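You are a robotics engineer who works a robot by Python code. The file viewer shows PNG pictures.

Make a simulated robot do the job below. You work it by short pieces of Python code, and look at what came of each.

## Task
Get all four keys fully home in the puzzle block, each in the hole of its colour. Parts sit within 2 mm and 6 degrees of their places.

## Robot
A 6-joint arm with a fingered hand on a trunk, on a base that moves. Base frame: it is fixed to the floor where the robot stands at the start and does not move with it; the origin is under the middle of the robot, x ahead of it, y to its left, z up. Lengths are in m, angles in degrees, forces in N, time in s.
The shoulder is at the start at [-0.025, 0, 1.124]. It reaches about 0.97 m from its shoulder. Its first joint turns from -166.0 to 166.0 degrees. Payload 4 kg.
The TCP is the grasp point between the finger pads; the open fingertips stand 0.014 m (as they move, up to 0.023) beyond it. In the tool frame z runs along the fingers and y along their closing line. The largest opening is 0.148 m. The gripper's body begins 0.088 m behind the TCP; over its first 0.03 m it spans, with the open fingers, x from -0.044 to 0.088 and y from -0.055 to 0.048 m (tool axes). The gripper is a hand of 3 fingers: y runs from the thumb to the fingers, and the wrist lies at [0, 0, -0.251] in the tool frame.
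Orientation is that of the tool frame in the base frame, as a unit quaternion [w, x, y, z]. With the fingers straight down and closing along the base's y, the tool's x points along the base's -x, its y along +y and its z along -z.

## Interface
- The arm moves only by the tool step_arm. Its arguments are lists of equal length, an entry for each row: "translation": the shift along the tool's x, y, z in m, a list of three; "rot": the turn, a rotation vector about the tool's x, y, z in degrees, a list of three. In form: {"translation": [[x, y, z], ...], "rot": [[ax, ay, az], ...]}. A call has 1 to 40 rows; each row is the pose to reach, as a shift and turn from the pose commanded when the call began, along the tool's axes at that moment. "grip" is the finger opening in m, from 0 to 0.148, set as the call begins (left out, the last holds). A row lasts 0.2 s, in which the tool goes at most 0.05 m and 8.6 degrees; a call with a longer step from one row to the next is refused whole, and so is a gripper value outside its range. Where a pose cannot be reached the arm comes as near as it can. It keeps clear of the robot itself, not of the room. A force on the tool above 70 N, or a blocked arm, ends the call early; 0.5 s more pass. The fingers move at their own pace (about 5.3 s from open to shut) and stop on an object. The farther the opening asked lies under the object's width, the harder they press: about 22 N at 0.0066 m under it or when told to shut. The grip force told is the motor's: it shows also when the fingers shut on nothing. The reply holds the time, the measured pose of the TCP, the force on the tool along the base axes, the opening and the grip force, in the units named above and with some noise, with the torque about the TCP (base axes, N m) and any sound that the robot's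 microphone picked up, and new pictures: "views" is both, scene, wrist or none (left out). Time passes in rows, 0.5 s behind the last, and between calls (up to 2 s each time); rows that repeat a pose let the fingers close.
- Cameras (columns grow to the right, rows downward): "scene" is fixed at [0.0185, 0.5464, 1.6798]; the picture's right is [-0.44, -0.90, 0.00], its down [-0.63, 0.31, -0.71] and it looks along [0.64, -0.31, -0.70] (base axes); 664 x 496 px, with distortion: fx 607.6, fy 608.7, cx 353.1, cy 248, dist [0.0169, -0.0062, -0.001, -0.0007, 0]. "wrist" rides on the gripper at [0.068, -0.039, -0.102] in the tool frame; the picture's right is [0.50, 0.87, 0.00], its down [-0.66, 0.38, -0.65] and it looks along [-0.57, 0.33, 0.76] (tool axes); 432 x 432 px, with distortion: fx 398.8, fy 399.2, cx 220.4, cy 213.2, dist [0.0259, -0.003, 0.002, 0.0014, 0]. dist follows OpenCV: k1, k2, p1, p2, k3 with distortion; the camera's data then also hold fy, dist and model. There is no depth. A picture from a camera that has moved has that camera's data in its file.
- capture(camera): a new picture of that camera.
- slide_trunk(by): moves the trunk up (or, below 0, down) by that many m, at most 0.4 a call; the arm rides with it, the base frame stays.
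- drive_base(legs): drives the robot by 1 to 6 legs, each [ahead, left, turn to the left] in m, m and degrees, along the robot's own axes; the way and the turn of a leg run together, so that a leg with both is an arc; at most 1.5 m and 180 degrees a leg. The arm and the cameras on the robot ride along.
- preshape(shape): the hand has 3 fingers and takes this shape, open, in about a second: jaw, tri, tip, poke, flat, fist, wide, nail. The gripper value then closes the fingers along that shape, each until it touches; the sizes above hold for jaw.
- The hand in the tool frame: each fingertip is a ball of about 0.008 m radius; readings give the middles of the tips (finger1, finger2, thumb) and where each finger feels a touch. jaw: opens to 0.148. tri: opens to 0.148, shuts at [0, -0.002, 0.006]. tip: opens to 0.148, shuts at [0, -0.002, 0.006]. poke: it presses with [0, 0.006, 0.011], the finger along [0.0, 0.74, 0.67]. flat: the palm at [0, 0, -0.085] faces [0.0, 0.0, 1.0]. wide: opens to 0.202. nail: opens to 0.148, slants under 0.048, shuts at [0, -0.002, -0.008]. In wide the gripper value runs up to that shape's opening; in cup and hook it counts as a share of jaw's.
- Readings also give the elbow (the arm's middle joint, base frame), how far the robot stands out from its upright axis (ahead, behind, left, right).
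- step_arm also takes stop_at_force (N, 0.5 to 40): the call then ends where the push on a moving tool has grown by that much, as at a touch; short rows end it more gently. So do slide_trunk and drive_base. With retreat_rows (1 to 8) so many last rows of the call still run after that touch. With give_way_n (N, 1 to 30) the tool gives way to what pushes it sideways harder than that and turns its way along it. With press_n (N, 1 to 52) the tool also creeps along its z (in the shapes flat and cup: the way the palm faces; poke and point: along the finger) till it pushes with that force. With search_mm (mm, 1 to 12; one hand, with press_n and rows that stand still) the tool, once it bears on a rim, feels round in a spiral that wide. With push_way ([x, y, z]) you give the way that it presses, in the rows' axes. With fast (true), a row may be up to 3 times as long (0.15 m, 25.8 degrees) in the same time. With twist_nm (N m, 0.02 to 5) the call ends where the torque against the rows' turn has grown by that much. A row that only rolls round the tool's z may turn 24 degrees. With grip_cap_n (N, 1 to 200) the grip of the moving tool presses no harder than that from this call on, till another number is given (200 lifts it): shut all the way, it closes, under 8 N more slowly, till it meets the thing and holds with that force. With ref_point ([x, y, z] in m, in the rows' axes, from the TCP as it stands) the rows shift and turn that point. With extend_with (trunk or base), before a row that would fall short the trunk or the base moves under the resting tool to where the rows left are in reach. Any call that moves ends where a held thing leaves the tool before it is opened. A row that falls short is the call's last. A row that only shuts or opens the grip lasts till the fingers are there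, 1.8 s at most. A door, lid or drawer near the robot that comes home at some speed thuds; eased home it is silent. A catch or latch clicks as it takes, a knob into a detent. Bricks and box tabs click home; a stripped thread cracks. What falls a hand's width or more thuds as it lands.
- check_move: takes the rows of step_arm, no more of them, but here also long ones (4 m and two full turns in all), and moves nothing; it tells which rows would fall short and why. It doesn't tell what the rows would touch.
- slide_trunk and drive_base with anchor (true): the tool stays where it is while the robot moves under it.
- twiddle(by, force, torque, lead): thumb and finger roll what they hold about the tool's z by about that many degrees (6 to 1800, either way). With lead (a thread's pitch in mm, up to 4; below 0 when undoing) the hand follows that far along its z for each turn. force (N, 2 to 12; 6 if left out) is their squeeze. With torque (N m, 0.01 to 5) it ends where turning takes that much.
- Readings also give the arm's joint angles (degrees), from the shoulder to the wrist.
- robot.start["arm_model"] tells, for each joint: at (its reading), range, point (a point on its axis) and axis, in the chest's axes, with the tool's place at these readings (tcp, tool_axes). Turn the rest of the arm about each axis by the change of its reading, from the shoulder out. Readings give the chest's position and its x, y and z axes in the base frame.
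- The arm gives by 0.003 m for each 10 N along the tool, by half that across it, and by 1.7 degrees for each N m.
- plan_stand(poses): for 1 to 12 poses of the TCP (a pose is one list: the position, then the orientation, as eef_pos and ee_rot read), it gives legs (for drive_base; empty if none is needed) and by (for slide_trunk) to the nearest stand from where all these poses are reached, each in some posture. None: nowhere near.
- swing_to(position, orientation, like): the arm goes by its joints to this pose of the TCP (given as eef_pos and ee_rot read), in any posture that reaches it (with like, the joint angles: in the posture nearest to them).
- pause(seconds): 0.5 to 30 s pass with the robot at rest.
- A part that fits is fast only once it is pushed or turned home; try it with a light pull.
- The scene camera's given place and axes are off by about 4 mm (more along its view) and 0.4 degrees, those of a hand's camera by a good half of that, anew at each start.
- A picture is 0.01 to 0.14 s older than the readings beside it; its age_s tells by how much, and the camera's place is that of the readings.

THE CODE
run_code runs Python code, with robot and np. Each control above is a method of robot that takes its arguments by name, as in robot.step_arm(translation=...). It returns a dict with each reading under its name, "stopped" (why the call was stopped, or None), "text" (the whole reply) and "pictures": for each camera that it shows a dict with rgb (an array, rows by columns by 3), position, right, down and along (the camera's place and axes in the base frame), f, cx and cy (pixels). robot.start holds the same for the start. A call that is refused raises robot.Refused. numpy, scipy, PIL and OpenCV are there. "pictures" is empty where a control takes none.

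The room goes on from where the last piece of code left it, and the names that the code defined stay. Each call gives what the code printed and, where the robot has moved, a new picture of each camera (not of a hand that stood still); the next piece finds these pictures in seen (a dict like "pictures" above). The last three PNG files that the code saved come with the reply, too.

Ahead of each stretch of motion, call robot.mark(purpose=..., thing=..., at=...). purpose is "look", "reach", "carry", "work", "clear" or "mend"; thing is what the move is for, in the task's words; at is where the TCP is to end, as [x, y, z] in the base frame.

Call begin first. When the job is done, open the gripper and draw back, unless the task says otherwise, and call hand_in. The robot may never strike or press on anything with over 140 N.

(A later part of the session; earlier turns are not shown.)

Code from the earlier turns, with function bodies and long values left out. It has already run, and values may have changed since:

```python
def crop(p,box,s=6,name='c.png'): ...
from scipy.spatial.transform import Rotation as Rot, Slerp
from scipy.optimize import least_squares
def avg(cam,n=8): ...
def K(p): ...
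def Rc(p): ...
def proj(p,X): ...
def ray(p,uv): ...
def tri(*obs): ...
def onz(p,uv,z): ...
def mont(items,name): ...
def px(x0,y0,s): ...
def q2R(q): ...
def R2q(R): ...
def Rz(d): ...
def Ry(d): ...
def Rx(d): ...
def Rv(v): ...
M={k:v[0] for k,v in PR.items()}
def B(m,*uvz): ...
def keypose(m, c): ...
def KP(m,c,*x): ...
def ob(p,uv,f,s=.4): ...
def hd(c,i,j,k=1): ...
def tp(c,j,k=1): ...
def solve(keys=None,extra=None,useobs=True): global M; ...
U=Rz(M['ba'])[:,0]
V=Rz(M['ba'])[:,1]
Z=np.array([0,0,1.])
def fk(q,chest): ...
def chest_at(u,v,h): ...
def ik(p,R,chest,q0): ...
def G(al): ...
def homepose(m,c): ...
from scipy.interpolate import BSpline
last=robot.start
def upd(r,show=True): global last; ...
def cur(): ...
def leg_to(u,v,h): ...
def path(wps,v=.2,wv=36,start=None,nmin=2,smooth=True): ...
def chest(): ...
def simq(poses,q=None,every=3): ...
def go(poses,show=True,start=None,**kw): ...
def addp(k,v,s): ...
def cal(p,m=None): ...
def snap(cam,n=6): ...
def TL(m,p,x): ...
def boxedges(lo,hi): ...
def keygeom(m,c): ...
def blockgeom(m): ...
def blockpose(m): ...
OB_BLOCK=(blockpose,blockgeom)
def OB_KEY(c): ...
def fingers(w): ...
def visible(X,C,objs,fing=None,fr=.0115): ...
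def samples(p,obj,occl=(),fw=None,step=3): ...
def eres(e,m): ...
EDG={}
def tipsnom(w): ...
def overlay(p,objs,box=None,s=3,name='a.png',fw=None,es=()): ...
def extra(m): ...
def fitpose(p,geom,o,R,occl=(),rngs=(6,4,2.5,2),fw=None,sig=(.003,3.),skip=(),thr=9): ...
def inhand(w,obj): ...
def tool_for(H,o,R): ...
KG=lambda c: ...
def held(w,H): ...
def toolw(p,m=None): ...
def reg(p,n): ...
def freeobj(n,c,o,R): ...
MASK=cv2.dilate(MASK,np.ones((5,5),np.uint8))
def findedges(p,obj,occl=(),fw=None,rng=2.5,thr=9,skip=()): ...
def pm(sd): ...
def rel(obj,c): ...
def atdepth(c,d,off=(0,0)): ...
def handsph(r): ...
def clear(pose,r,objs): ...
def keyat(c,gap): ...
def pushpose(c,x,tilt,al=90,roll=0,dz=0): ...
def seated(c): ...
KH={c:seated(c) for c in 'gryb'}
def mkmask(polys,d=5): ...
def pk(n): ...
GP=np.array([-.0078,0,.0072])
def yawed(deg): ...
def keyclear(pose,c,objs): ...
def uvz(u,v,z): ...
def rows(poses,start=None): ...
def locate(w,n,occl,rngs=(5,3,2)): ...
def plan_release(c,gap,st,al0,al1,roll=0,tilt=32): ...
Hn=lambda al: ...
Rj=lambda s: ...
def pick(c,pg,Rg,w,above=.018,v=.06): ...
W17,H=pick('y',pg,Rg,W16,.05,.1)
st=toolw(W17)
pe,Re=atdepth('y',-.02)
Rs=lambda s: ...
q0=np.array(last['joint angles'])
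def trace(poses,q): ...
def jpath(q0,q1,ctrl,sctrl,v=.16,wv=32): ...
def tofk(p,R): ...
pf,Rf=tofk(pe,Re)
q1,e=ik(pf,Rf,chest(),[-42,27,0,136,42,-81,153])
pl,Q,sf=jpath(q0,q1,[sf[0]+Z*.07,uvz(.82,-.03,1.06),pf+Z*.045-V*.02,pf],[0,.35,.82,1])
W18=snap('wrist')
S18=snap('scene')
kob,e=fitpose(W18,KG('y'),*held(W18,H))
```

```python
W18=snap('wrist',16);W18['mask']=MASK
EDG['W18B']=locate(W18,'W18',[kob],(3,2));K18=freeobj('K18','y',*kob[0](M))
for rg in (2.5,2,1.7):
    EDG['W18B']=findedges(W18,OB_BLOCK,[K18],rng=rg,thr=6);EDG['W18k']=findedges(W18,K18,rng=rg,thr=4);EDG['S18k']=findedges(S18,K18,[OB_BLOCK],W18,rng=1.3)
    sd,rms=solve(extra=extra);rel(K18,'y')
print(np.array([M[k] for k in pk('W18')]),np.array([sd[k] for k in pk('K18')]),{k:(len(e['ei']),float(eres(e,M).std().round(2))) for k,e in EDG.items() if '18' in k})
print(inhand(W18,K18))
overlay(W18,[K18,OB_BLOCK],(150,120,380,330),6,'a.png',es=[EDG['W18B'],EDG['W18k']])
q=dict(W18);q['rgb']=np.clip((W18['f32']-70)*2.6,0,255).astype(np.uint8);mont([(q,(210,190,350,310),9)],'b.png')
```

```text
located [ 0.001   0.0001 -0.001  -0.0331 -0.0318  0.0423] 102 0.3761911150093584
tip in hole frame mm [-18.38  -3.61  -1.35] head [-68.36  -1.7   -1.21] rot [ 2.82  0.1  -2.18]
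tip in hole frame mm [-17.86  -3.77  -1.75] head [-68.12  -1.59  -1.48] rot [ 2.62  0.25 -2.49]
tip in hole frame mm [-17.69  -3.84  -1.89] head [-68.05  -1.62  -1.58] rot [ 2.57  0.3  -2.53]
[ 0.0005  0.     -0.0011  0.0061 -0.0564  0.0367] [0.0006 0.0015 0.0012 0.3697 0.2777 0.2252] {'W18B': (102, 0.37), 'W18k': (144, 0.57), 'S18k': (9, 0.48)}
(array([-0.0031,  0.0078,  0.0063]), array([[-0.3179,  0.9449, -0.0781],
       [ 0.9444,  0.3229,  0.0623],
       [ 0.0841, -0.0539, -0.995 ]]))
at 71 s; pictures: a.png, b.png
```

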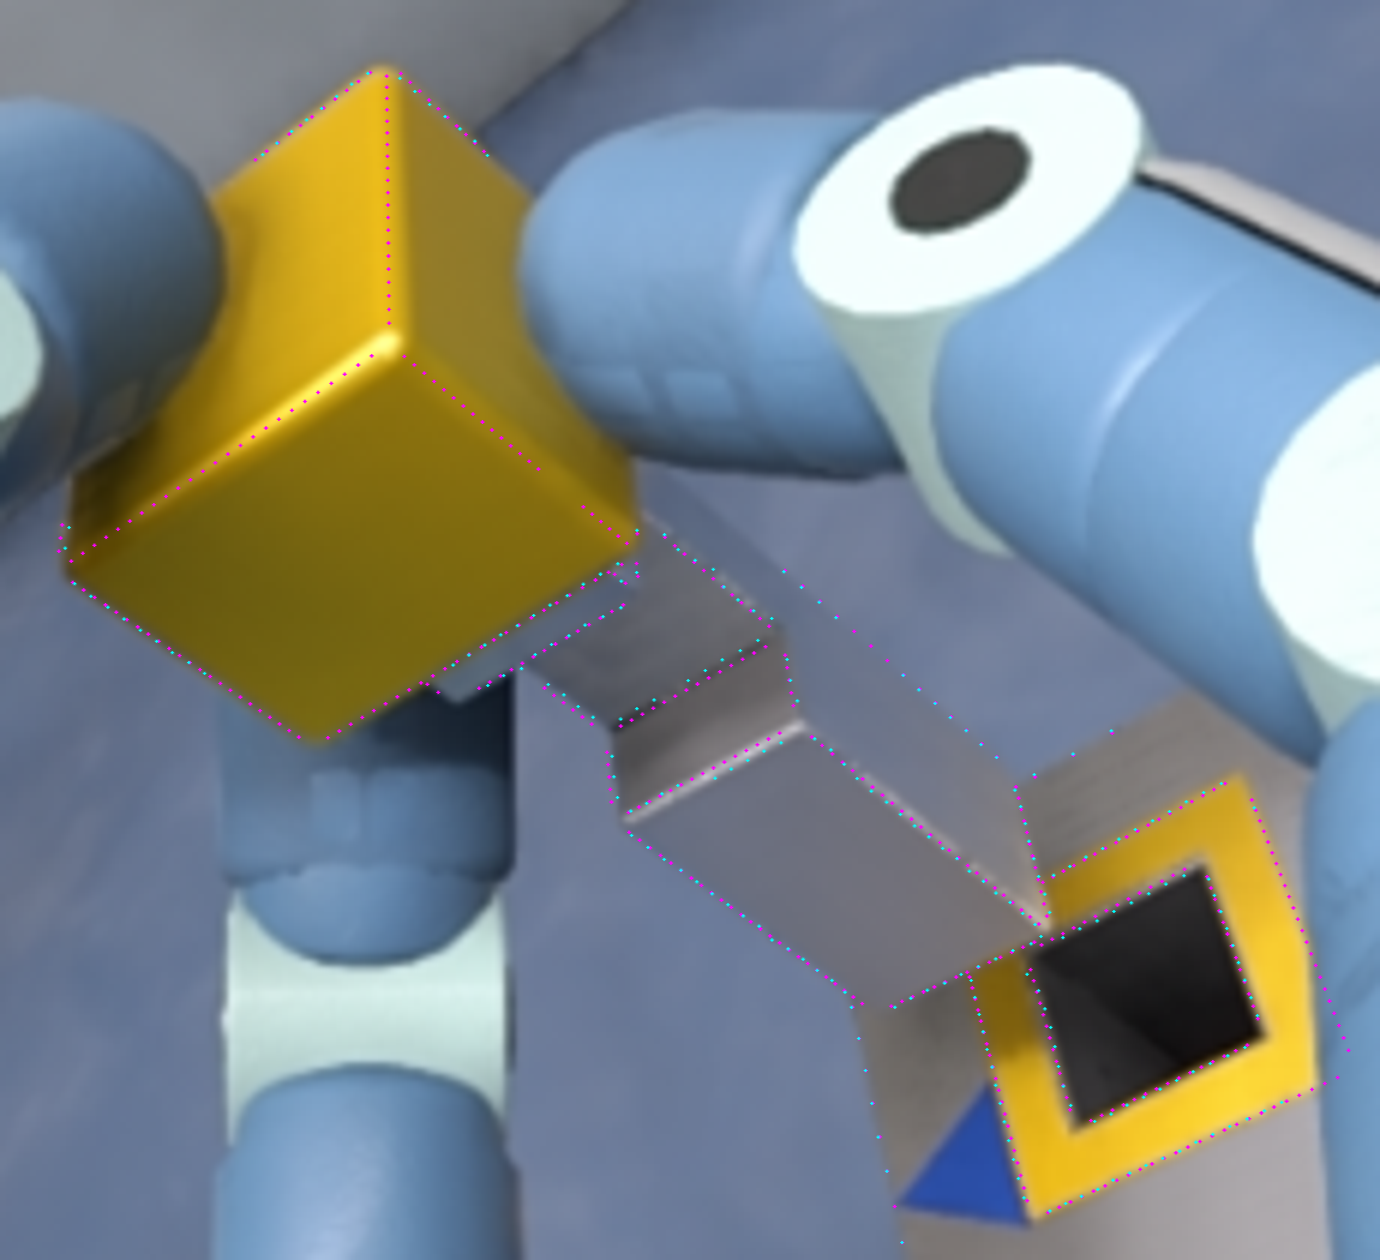

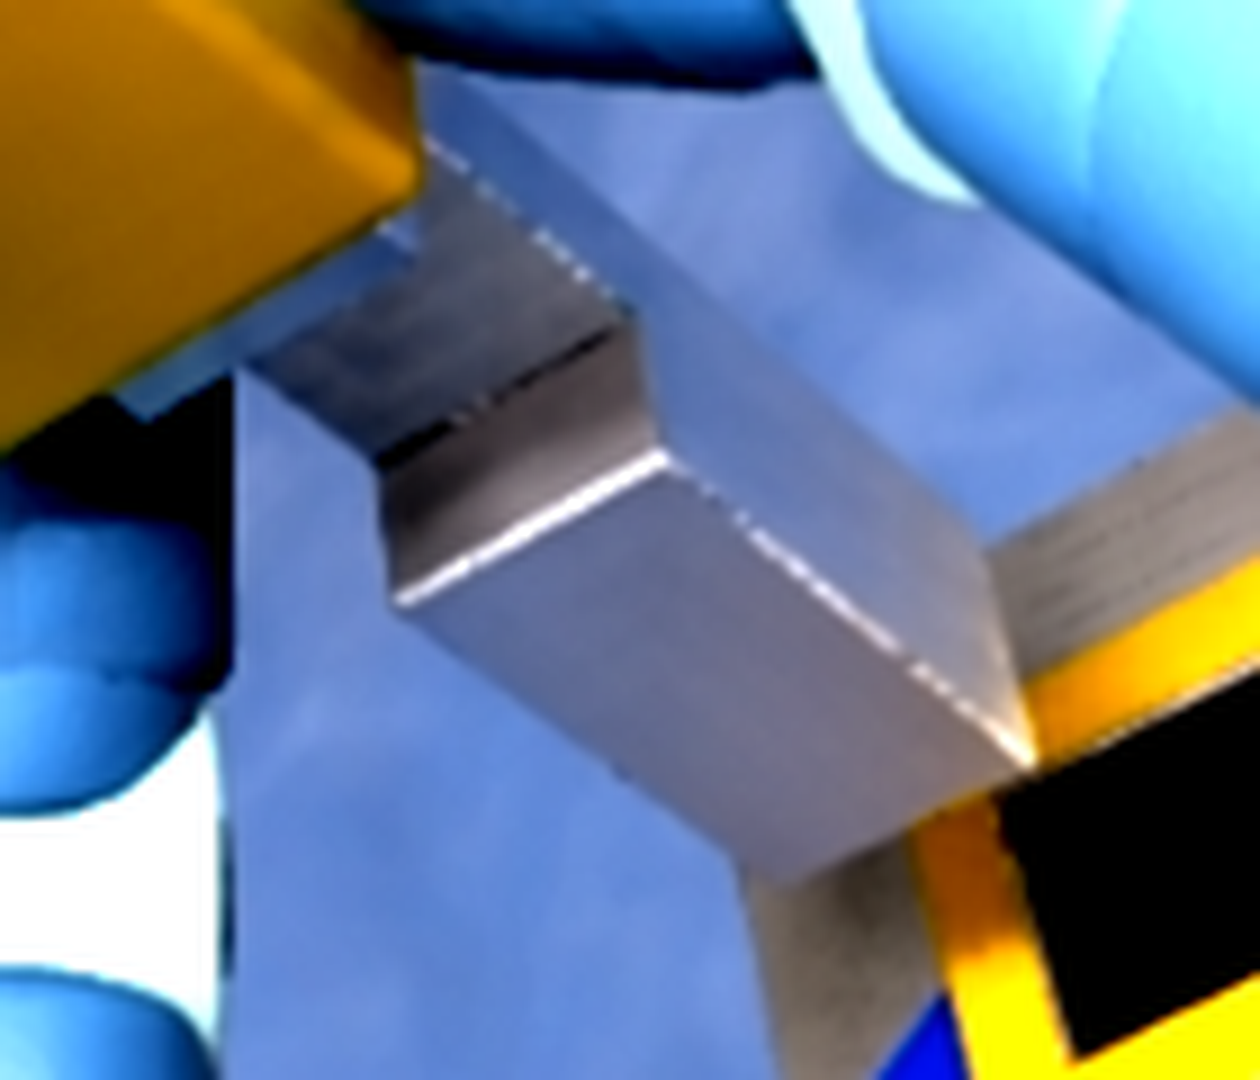

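```python
K17=freeobj('K17','y',*held(W17,H))
E=keygeom(M,'y')[0];bN=M['Ny']+M['nw']
ridge=[i for i,(A,Bb) in enumerate(E) if i>=12 and ((abs(A[0]-bN)<1e-6 and abs(Bb[0]-bN)<1e-6 and A[1]!=Bb[1]) or (A[1]>0 and Bb[1]>0 and A[2]==Bb[2] and A[2]>=0))]
for rg in (2,1.7):
    EDG['W17k']=findedges(W17,K17,rng=rg,thr=6);EDG['W18B']=findedges(W18,OB_BLOCK,[K18],rng=rg,thr=6);EDG['W18k']=findedges(W18,K18,rng=rg,thr=4,skip=ridge)
    sd,rms=solve(extra=extra);rel(K18,'y');print(M['Ly'],M['Ny'],eres(EDG['W18k'],M).std())
H=inhand(W18,K18);oh,Rh=homepose(M,'y');st=toolw(W18)
print([(d,clear(atdepth('y',d),.018,[OB_BLOCK]),clear(atdepth('y',d),.035,[OB_BLOCK])) for d in (.008,.011,.014)])
pl=path([atdepth('y',-.012),atdepth('y',-.003)],v=.03,wv=8,start=st)
robot.mark(purpose='work',thing='yellow key',at=atdepth('y',.012)[0].tolist())
r=go(pl,start=st)
W19=snap('wrist',12);W19['mask']=MASK;S19=snap('scene')
kob,e=fitpose(W19,KG('y'),*held(W19,H),rngs=(3,2,1.7),skip=ridge,thr=4);eb=locate(W19,'W19',[kob],(3,2));kob,e=fitpose(W19,KG('y'),*held(W19,H),rngs=(3,2,1.7),skip=ridge,thr=4);rel(kob,'y')
overlay(W19,[kob,OB_BLOCK],(150,120,380,330),6,'a.png',es=[e,eb])
```

```text
tip in hole frame mm [-17.86  -3.7   -1.74] head [-68.    -1.61  -1.56] rot [ 1.53  0.17 -2.38]
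0.05018589704643394 0.013991833877925589 0.3125594888274679
tip in hole frame mm [-17.84  -3.7   -1.72] head [-67.99  -1.6   -1.55] rot [ 1.45  0.16 -2.4 ]
0.05019621448114457 0.013994539385869394 0.3557111435359438
[(0.008, array([  6.4, 113.9]), array([  4.8, 108.4])), (0.011, array([  3.7, 110.9]), array([  2.9, 105.4])), (0.014, array([  1.2, 107.9]), array([  1. , 102.4]))]
time_s: 72.2
eef_pos: [0.4803, 0.5563, 1.0503]
ee_rot: [-0.559, 0.707, -0.205, 0.381]
contact_force: [-0.5, 0.3, -0.6]
wrist_torque: [-0.01, -0.01, -0.01]
finger_gap: 0.0229
grasp_force: 15.4
shape: jaw
fingertips: [[0.0151, 0.0085, 0.0038], [-0.0158, 0.0075, 0.0056], [0.0001, -0.0179, 0.0051]]
touch: [[0.0096, 0.008, 0.0049], [-0.0131, 0.0056, 0.0057], [-0.0014, -0.0136, 0.0059]]
joint angles: [-40.5, 29.4, 0.0, 136.6, 39.1, -81.9, 152.8]
elbow: [0.2992, 0.3083, 1.4083]
joints allow a turn about the tool's z of: [20.0, -320.0]
trunk travel left (down, up): [-0.274, 0.043]
robot x, y, heading: [0.244, 0.084, 37.7]
stands out: [0.495, 0.279, 0.336, 0.26]
chest position: [0.1985, 0.0517, 1.1272]
chest axes: [[0.7851, 0.6047, -0.1336], [-0.6102, 0.7922, 0.0001], [0.1059, 0.0815, 0.991]]
 fit n 99 rms 0.35 shift [-0.0001  0.      0.0001] rot [ 0.0157 -0.0035  0.0625]
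located [ 0.0005 -0.001   0.0005  0.0641 -0.0339 -0.0306] 108 0.2783754863836198
 fit n 99 rms 0.35 shift [-0.0001  0.      0.0001] rot [ 0.0157 -0.0035  0.0625]
tip in hole frame mm [-2.34 -0.01 -0.06] head [-52.54   0.23  -0.17] rot [ 0.28 -0.12 -0.28]
at 72 s; pictures: scene, wrist, a.png
```

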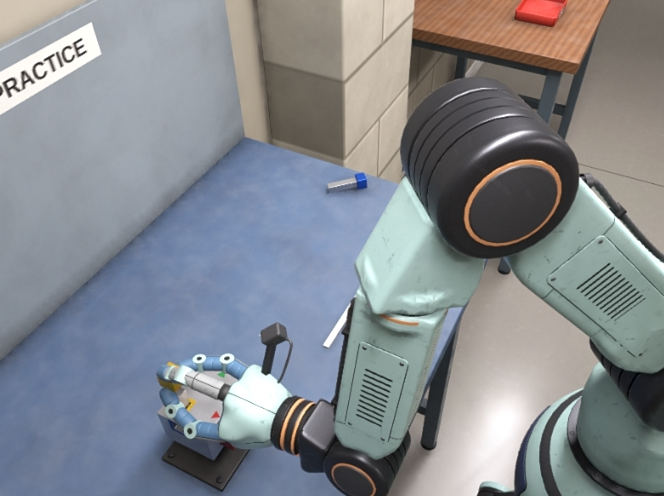

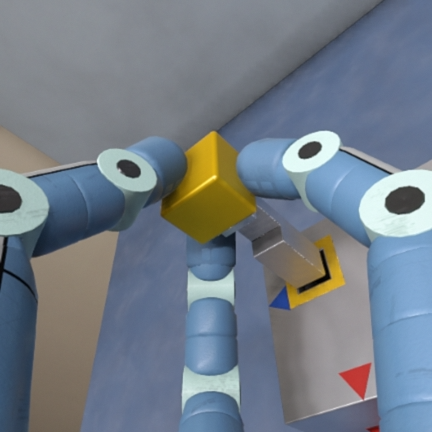

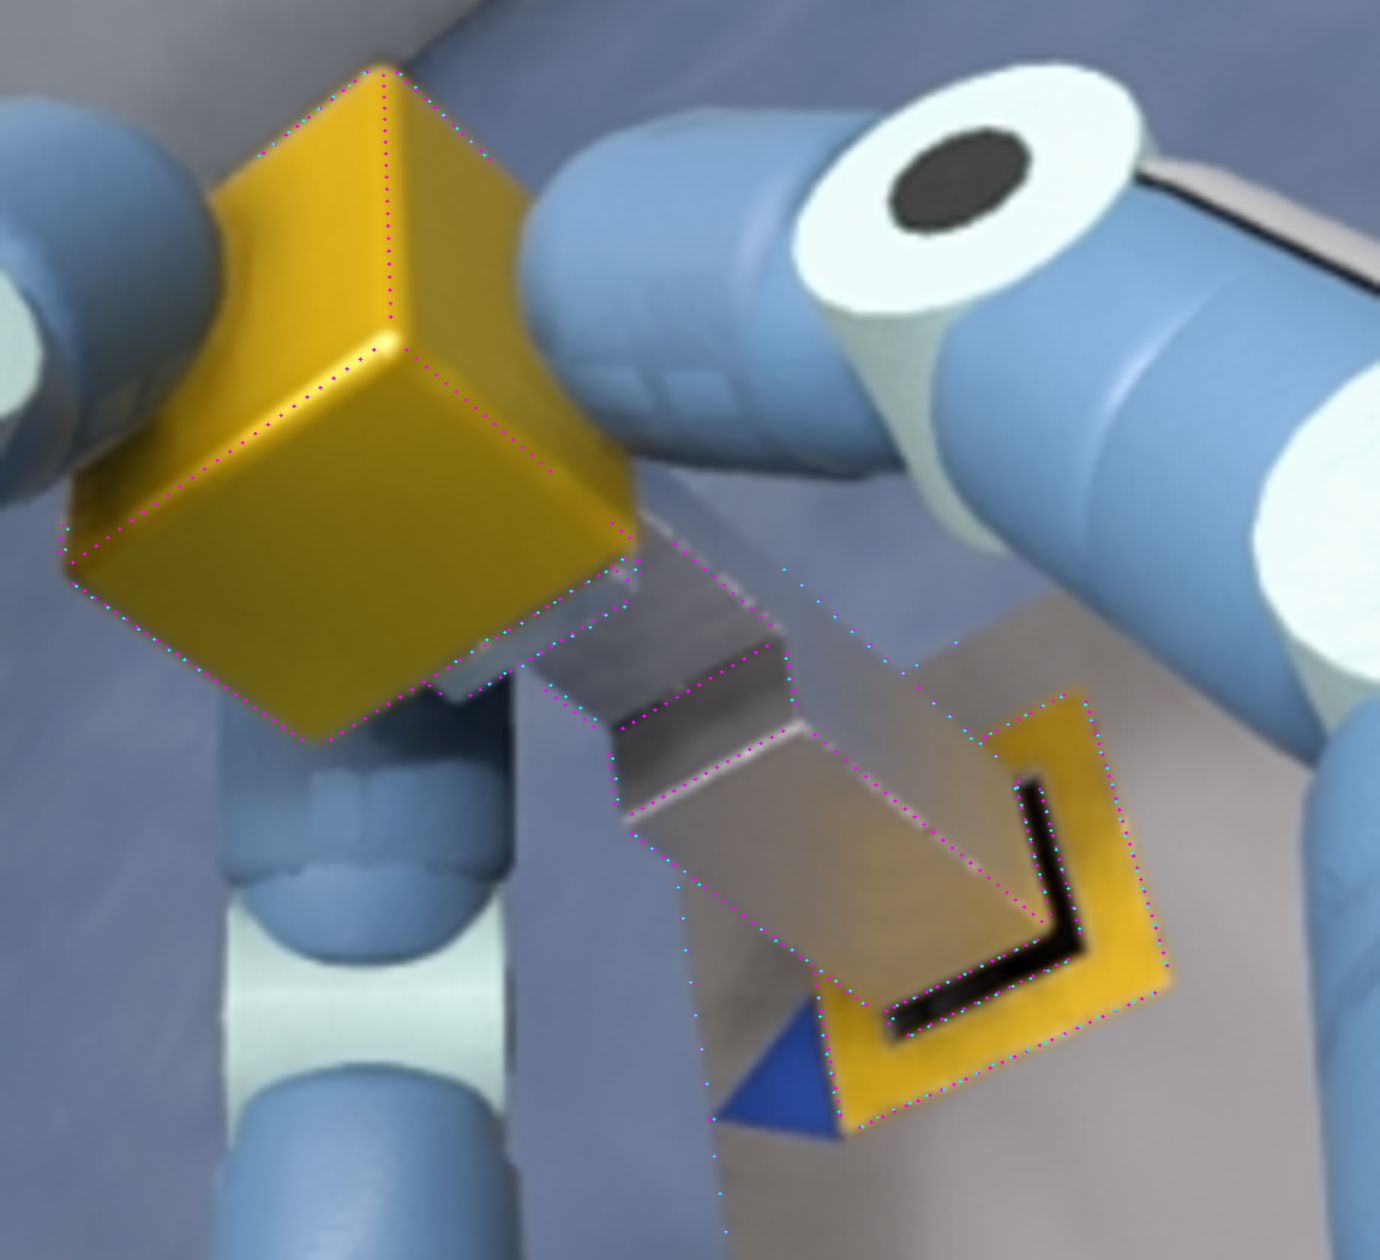

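```python
H=inhand(W19,kob);st=toolw(W19)
pl=[atdepth('y',d) for d in (-.0005,.0015,.004,.007,.0095,.011,.012)]
r=go(pl,start=st,stop_at_force=5)
W20=snap('wrist',8);W20['mask']=MASK;S20=snap('scene')
kob,e=fitpose(W20,KG('y'),*held(W20,H),rngs=(3,2),skip=ridge,thr=4,occl=[OB_BLOCK]);eb=locate(W20,'W20',[kob],(3,2));kob,e=fitpose(W20,KG('y'),*held(W20,H),rngs=(3,2,1.7),skip=ridge,thr=4,occl=[OB_BLOCK]);rel(kob,'y')
overlay(W20,[kob,OB_BLOCK],None,3,'a.png');mont([(S20,(120,320,300,480),6)],'b.png')
print([(rr_,clear(toolw(W20),rr_,[OB_BLOCK])) for rr_ in (.018,.024,.03,.036)])
```

```text
time_s: 74.1
eef_pos: [0.4798, 0.5558, 1.0376]
ee_rot: [-0.559, 0.706, -0.203, 0.384]
contact_force: [0.3, 0.6, -0.1]
wrist_torque: [0.02, -0.02, -0.02]
finger_gap: 0.0229
grasp_force: 15.1
shape: jaw
fingertips: [[0.0146, 0.009, 0.0049], [-0.0158, 0.0075, 0.0056], [0.0001, -0.0179, 0.0051]]
touch: [[0.0098, 0.0074, 0.0052], [-0.0133, 0.0056, 0.0052], [-0.0024, -0.0137, 0.0066]]
joint angles: [-40.5, 31.9, 0.0, 136.1, 38.8, -83.8, 153.8]
elbow: [0.2976, 0.3191, 1.3939]
joints allow a turn about the tool's z of: [10.0, -320.0]
trunk travel left (down, up): [-0.274, 0.043]
robot x, y, heading: [0.244, 0.084, 37.7]
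stands out: [0.494, 0.279, 0.337, 0.26]
chest position: [0.1984, 0.0518, 1.1272]
chest axes: [[0.7851, 0.6047, -0.1336], [-0.6102, 0.7922, -0.0001], [0.1058, 0.0816, 0.991]]
 fit n 73 rms 0.42 shift [-0.      0.0001 -0.0003] rot [-0.3499  0.1372  0.2102]
located [ 0.0009  0.0004  0.0004 -0.1201  0.1222 -0.0114] 99 0.6677711469560109
 fit n 72 rms 0.41 shift [ 0.      0.0001 -0.0003] rot [-0.4079  0.1782  0.1721]
tip in hole frame mm [11.14  0.39  0.18] head [-39.05   0.15   0.22] rot [-0.18  0.05  0.27]
[(0.018, array([  3.6, 110.8])), (0.024, array([  3. , 108.8])), (0.03, array([  2.8, 106.9])), (0.036, array([  3. , 104.9]))]
at 74 s; pictures: scene, wrist, a.png, b.png
```

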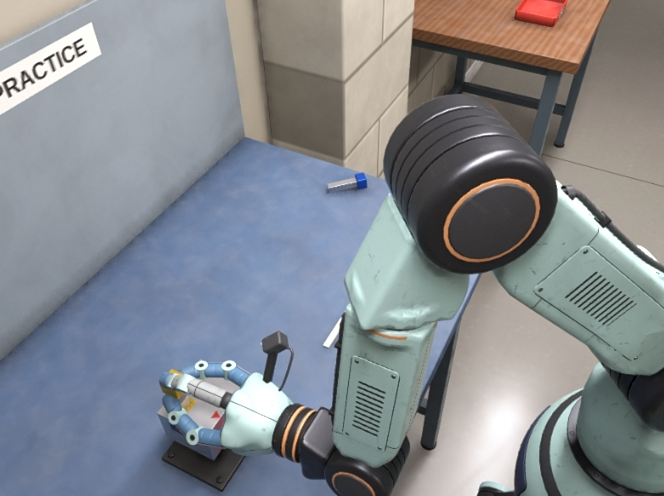

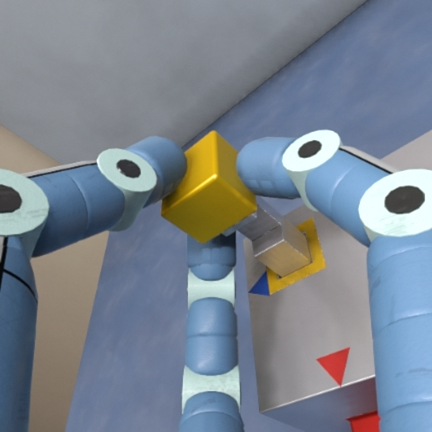

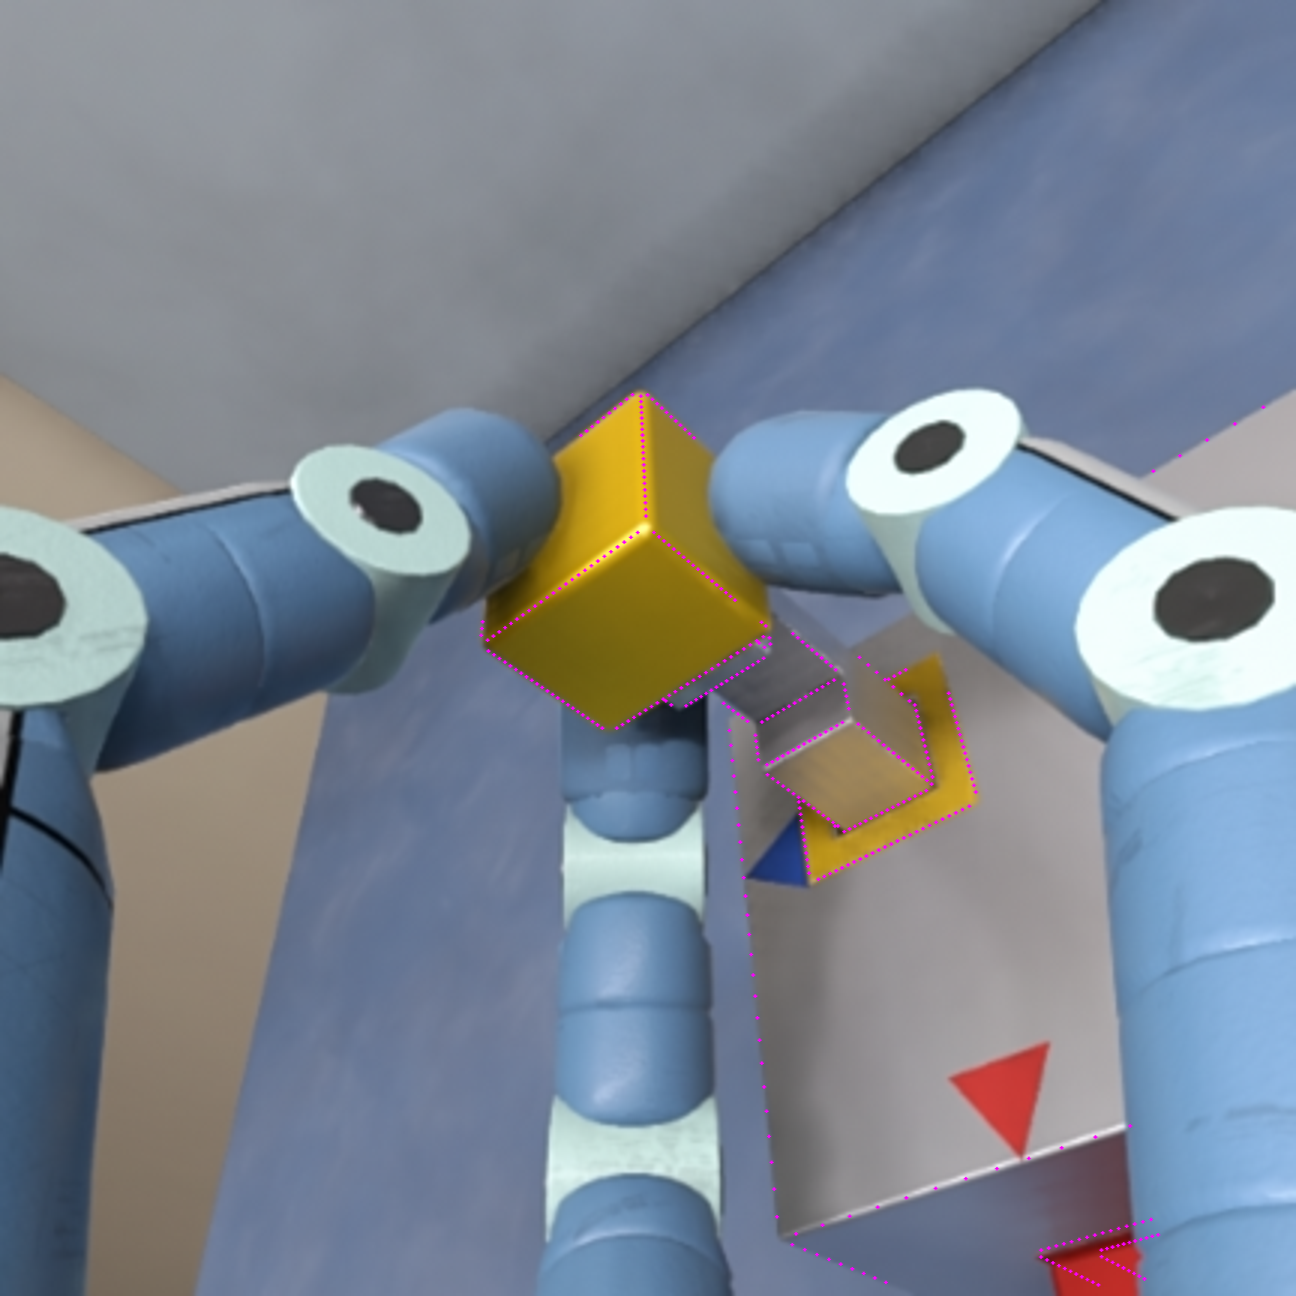

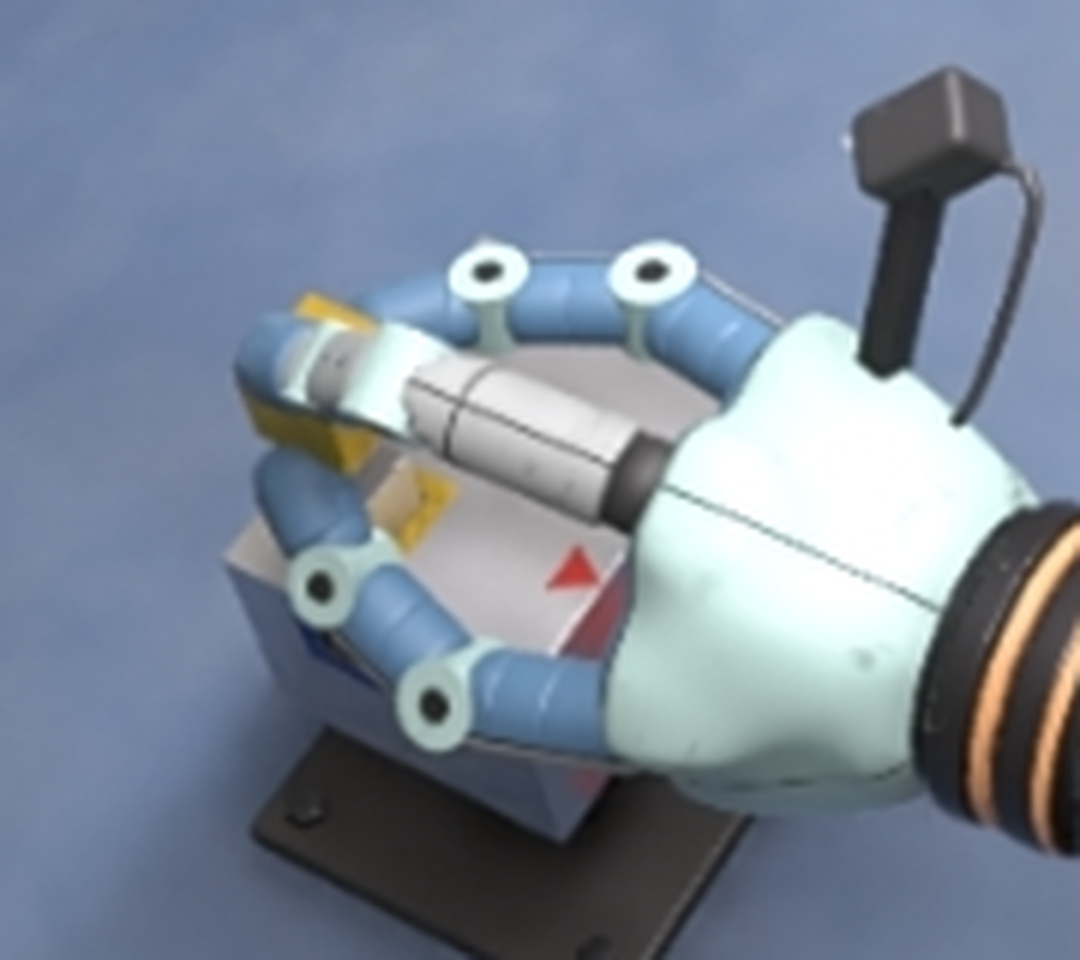

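```python
st=toolw(W20)
pl=[st]*3+[(st[0]+V*d+Z*d*.5,st[1]) for d in (.001,.002,.003)]
robot.mark(purpose='clear',thing='yellow key',at=pl[-1][0].tolist())
r=go(pl,start=st,grip=.05)
W21=snap('wrist',8);S21=snap('scene')
eb=locate(W21,'W21',[KH['y'],KH['r']],(3,2))
overlay(W21,[KH['y'],KH['r'],OB_BLOCK],None,3,'a.png');overlay(S21,[KH['y'],OB_BLOCK],(140,340,260,460),8,'b.png')
```

```text
time_s: 76.4
eef_pos: [0.4779, 0.5584, 1.0387]
ee_rot: [-0.559, 0.706, -0.202, 0.385]
contact_force: [-0.1, -0.8, -0.6]
wrist_torque: [0.02, 0.01, -0.02]
finger_gap: 0.0509
grasp_force: 0.0
shape: jaw
fingertips: [[0.0287, 0.0149, 0.0062], [-0.0282, 0.0177, 0.0063], [-0.0001, -0.0325, 0.0062]]
joint angles: [-40.8, 31.9, 0.0, 135.9, 39.1, -83.6, 153.5]
elbow: [0.3005, 0.3181, 1.3963]
joints allow a turn about the tool's z of: [10.0, -320.0]
trunk travel left (down, up): [-0.274, 0.043]
robot x, y, heading: [0.244, 0.084, 37.7]
stands out: [0.495, 0.279, 0.337, 0.26]
chest position: [0.1983, 0.0518, 1.1272]
chest axes: [[0.7851, 0.6047, -0.1336], [-0.6102, 0.7922, -0.0001], [0.1058, 0.0816, 0.991]]
located [-0.0001  0.     -0.0012  0.1818  0.0627 -0.1577] 90 0.5880710911291928
at 76 s; pictures: scene, wrist, a.png, b.png
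```

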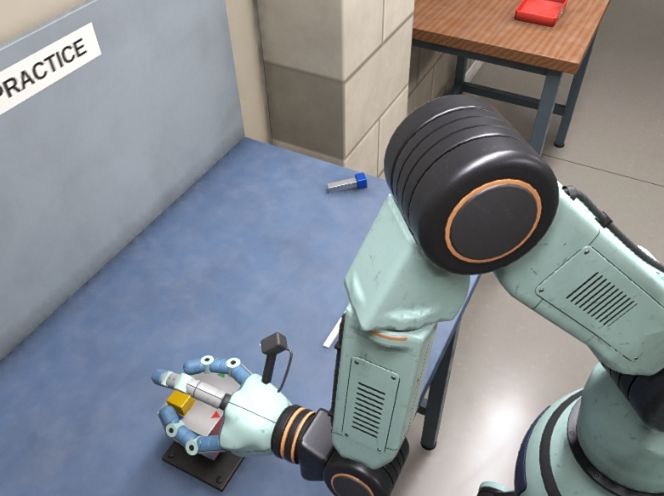

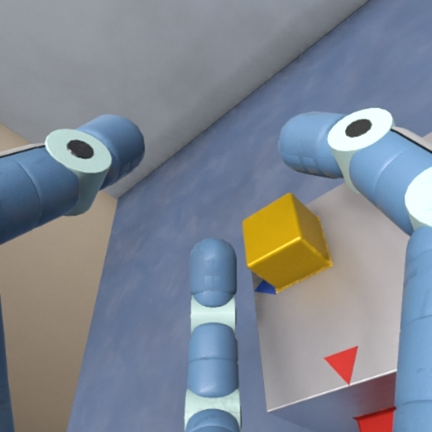

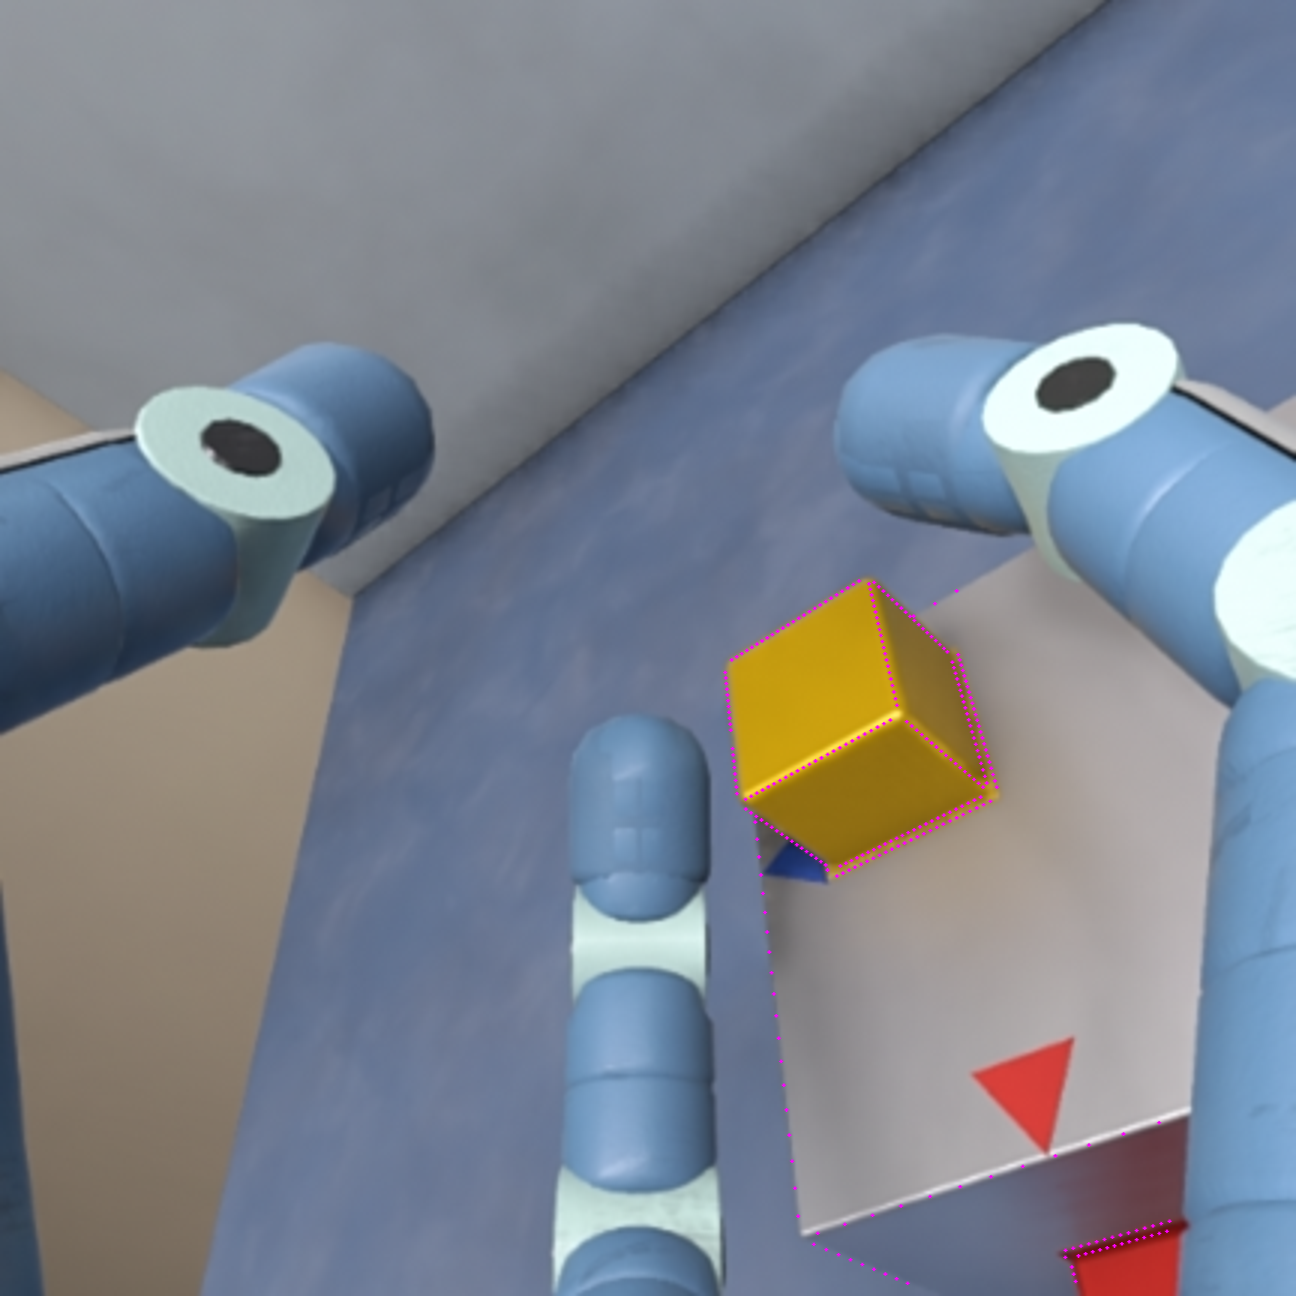

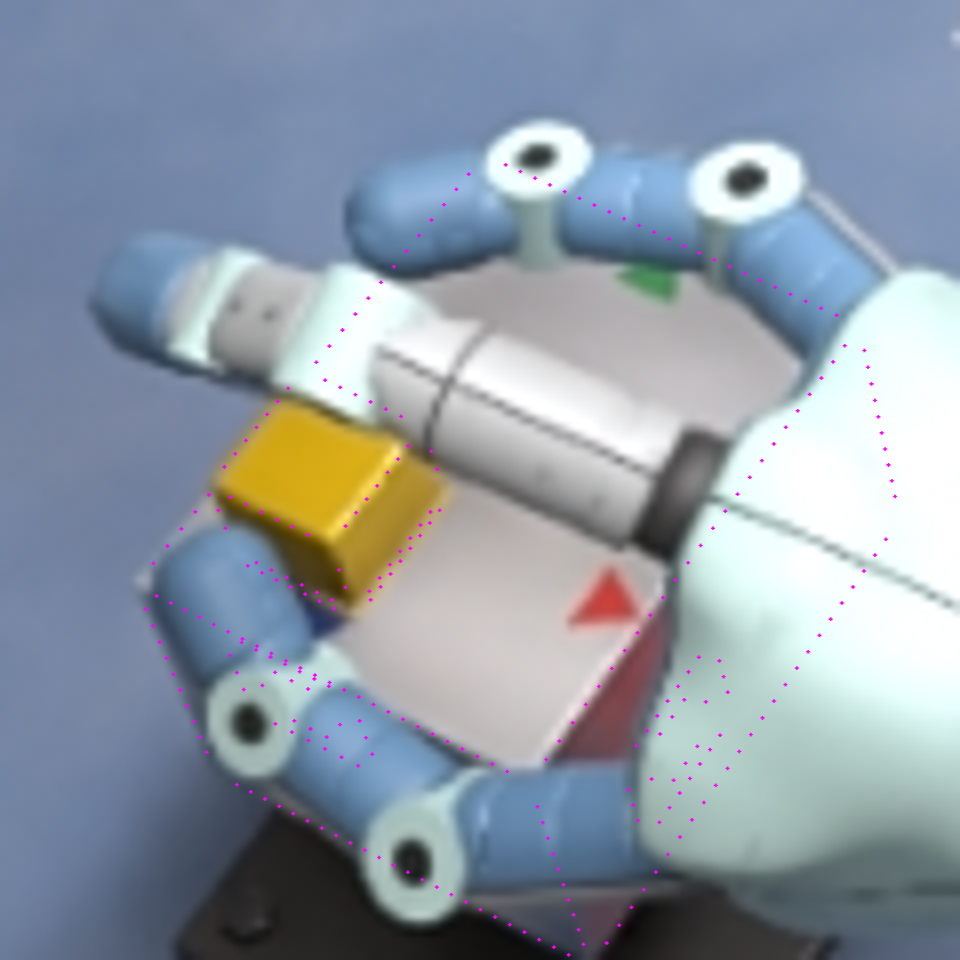

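```python
EDG['W21B']=findedges(W21,OB_BLOCK,[KH['y'],KH['r']],rng=2,thr=6);EDG['W21k']=findedges(W21,KH['y'],[OB_BLOCK],rng=2.5)
sd,rms=solve(extra=extra);print({k:(round(float(M[k]),4),round(float(sd[k]),4)) for k in ('gapg','gapr','gapy')})
st=toolw(W21);q0=np.array(last['joint angles']);sf=fk(q0,chest())[:2]
o,R=keypose(M,'b');Rg=R@G(106.5);pg=o+R@GP
pf,Rf=tofk(pg+Z*.04,Rg);q1,e=ik(pf,Rf,chest(),[33,62,0,41,-1,72,-90]);print(q1,e)
pl,Q,sf=jpath(q0,q1,[sf[0]+Z*.06,uvz(.72,0,1.11),pf+Z*.09+V*.06,pf],[0,.3,.85,1],v=.2,wv=41)
print(len(pl));print(Q[::2].round(0))
cl=np.array([clear(p,.033,[OB_BLOCK,KH['y'],OB_KEY('b')]) for p in pl]);print(cl[:8],cl.min(0));print(robot.check_move(**rows(pl,sf))['text'])
```

```text
{'gapg': (-0.0003, 0.0001), 'gapr': (0.0002, 0.0003), 'gapy': (-0.0006, 0.0001)}
[ 33.7557  54.6212   0.      48.6846  -0.509   71.5167 -91.3392] 3.442453682150484e-09
32
[[-41.  29.   0. 137.  39. -83. 153.]
 [-36.  17.   0. 141.  36. -72. 135.]
 [-31.  10.   0. 143.  33. -61. 118.]
 [-25.   4.   0. 144.  31. -51. 101.]
 [-18.   1.   0. 143.  28. -40.  85.]
 [-10.  -1.   0. 141.  25. -29.  68.]
 [ -3.  -2.   0. 138.  23. -19.  52.]
 [  5.  -0.   0. 133.  20.  -9.  35.]
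 [ 11.   3.   0. 126.  17.   2.  19.]
 [ 17.   7.   0. 118.  15.  12.   2.]
 [ 22.  13.   0. 109.  12.  22. -14.]
 [ 26.  19.   0. 100.  10.  32. -29.]
 [ 29.  27.   0.  89.   7.  42. -45.]
 [ 31.  35.   0.  77.   5.  52. -60.]
 [ 33.  44.   0.  64.   2.  61. -75.]
 [ 34.  53.   0.  52.  -0.  70. -88.]]
[[ 17.8  12.9 538.3 124.2]
 [ 40.4  27.6 533.4 149.8]
 [ 50.4  36.9 524.2 159.7]
 [ 55.4  46.5 515.  164.7]
 [ 58.6  61.4 504.8 167.8]
 [ 63.   79.9 494.4 170.3]
 [ 73.8 101.5 483.  172.3]
 [ 90.  122.6 469.6 173.4]] [17.8 12.9 28.  45. ]
every row is in reach
fingertips at the last pose, as now bent (base frame): [[0.871, 0.117, 0.935], [0.929, 0.124, 0.934], [0.905, 0.071, 0.939]]
at 76 s; pictures: scene, wrist
```

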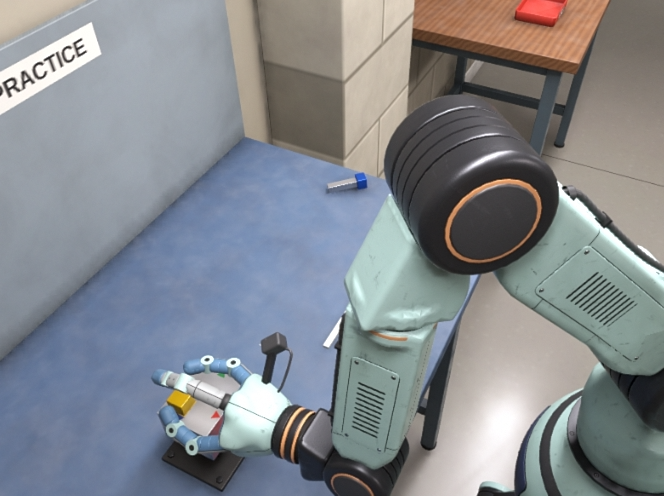

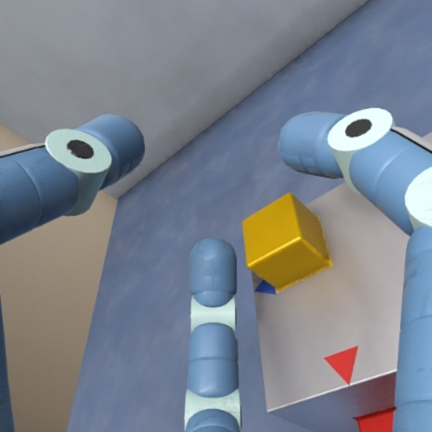

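```python
pl,Q,sf=jpath(q0,q1,[sf[0]+Z*.06,uvz(.76,-.02,1.10),pf+Z*.09+V*.06,pf],[0,.3,.85,1],v=.2,wv=41)
cl=np.array([clear(p,.033,[OB_BLOCK,KH['y'],OB_KEY('b')]) for p in pl]);print(len(pl),Q[:,3].max(),cl.min(0));t=robot.check_move(**rows(pl,sf))['text'];assert t.startswith('every') and cl.min()>10
robot.mark(purpose='reach',thing='blue key',at=pg.tolist())
r=go(pl,start=sf,grip=.044)
W22=snap('wrist');S22=snap('scene');reg(W22,'W22')
for rg in (8,5,3,2):
    e=findedges(W22,OB_KEY('b'),rng=rg,thr=7);solve(['bX','bY','bA']+pk('W22'),lambda m:eres(e,m)/.7,False)
EDG['W22b']=findedges(W22,OB_KEY('b'),rng=2,thr=7);sd,rms=solve(extra=extra)
print(np.array([M[k] for k in pk('W22')]),eres(EDG['W22b'],M).std(),[float(M[k]) for k in ('tz','bX','bY','bA','bP')])
overlay(W22,[OB_KEY('b')],None,3,'a.png');overlay(S22,[KH['y'],KH['r'],KH['g'],OB_BLOCK],(140,350,270,480),8,'b.png')
```

```text
33 140.55363314262408 [17.3 12.4 28.  45. ]
time_s: 83.4
eef_pos: [0.9018, 0.1053, 0.9408]
ee_rot: [-0.01, -0.051, 0.998, -0.041]
contact_force: [0.9, 0.1, -0.3]
wrist_torque: [0.01, -0.01, -0.01]
finger_gap: 0.0444
grasp_force: 0.0
shape: jaw
fingertips: [[0.0267, 0.0142, 0.0057], [-0.0248, 0.0141, 0.0056], [-0.0002, -0.0299, 0.0057]]
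joint angles: [33.7, 55.0, 0.0, 47.8, -0.4, 72.0, -91.6]
elbow: [0.5679, 0.1054, 1.2671]
joints allow a turn about the tool's z of: [260.0, -80.0]
trunk travel left (down, up): [-0.274, 0.043]
robot x, y, heading: [0.244, 0.084, 37.7]
stands out: [0.606, 0.279, 0.336, 0.451]
chest position: [0.1985, 0.0518, 1.1272]
chest axes: [[0.7851, 0.6047, -0.1337], [-0.6102, 0.7922, 0.0001], [0.106, 0.0815, 0.991]]
[-0.0003  0.0004 -0.0004 -0.0035 -0.0052  0.0216] 0.17542200971777447 [0.8790253673105521, 0.8998384622523241, 0.10880392881323449, 78.01290976206195, 4.8470759211232615]
at 83 s; pictures: scene, wrist, a.png, b.png
```

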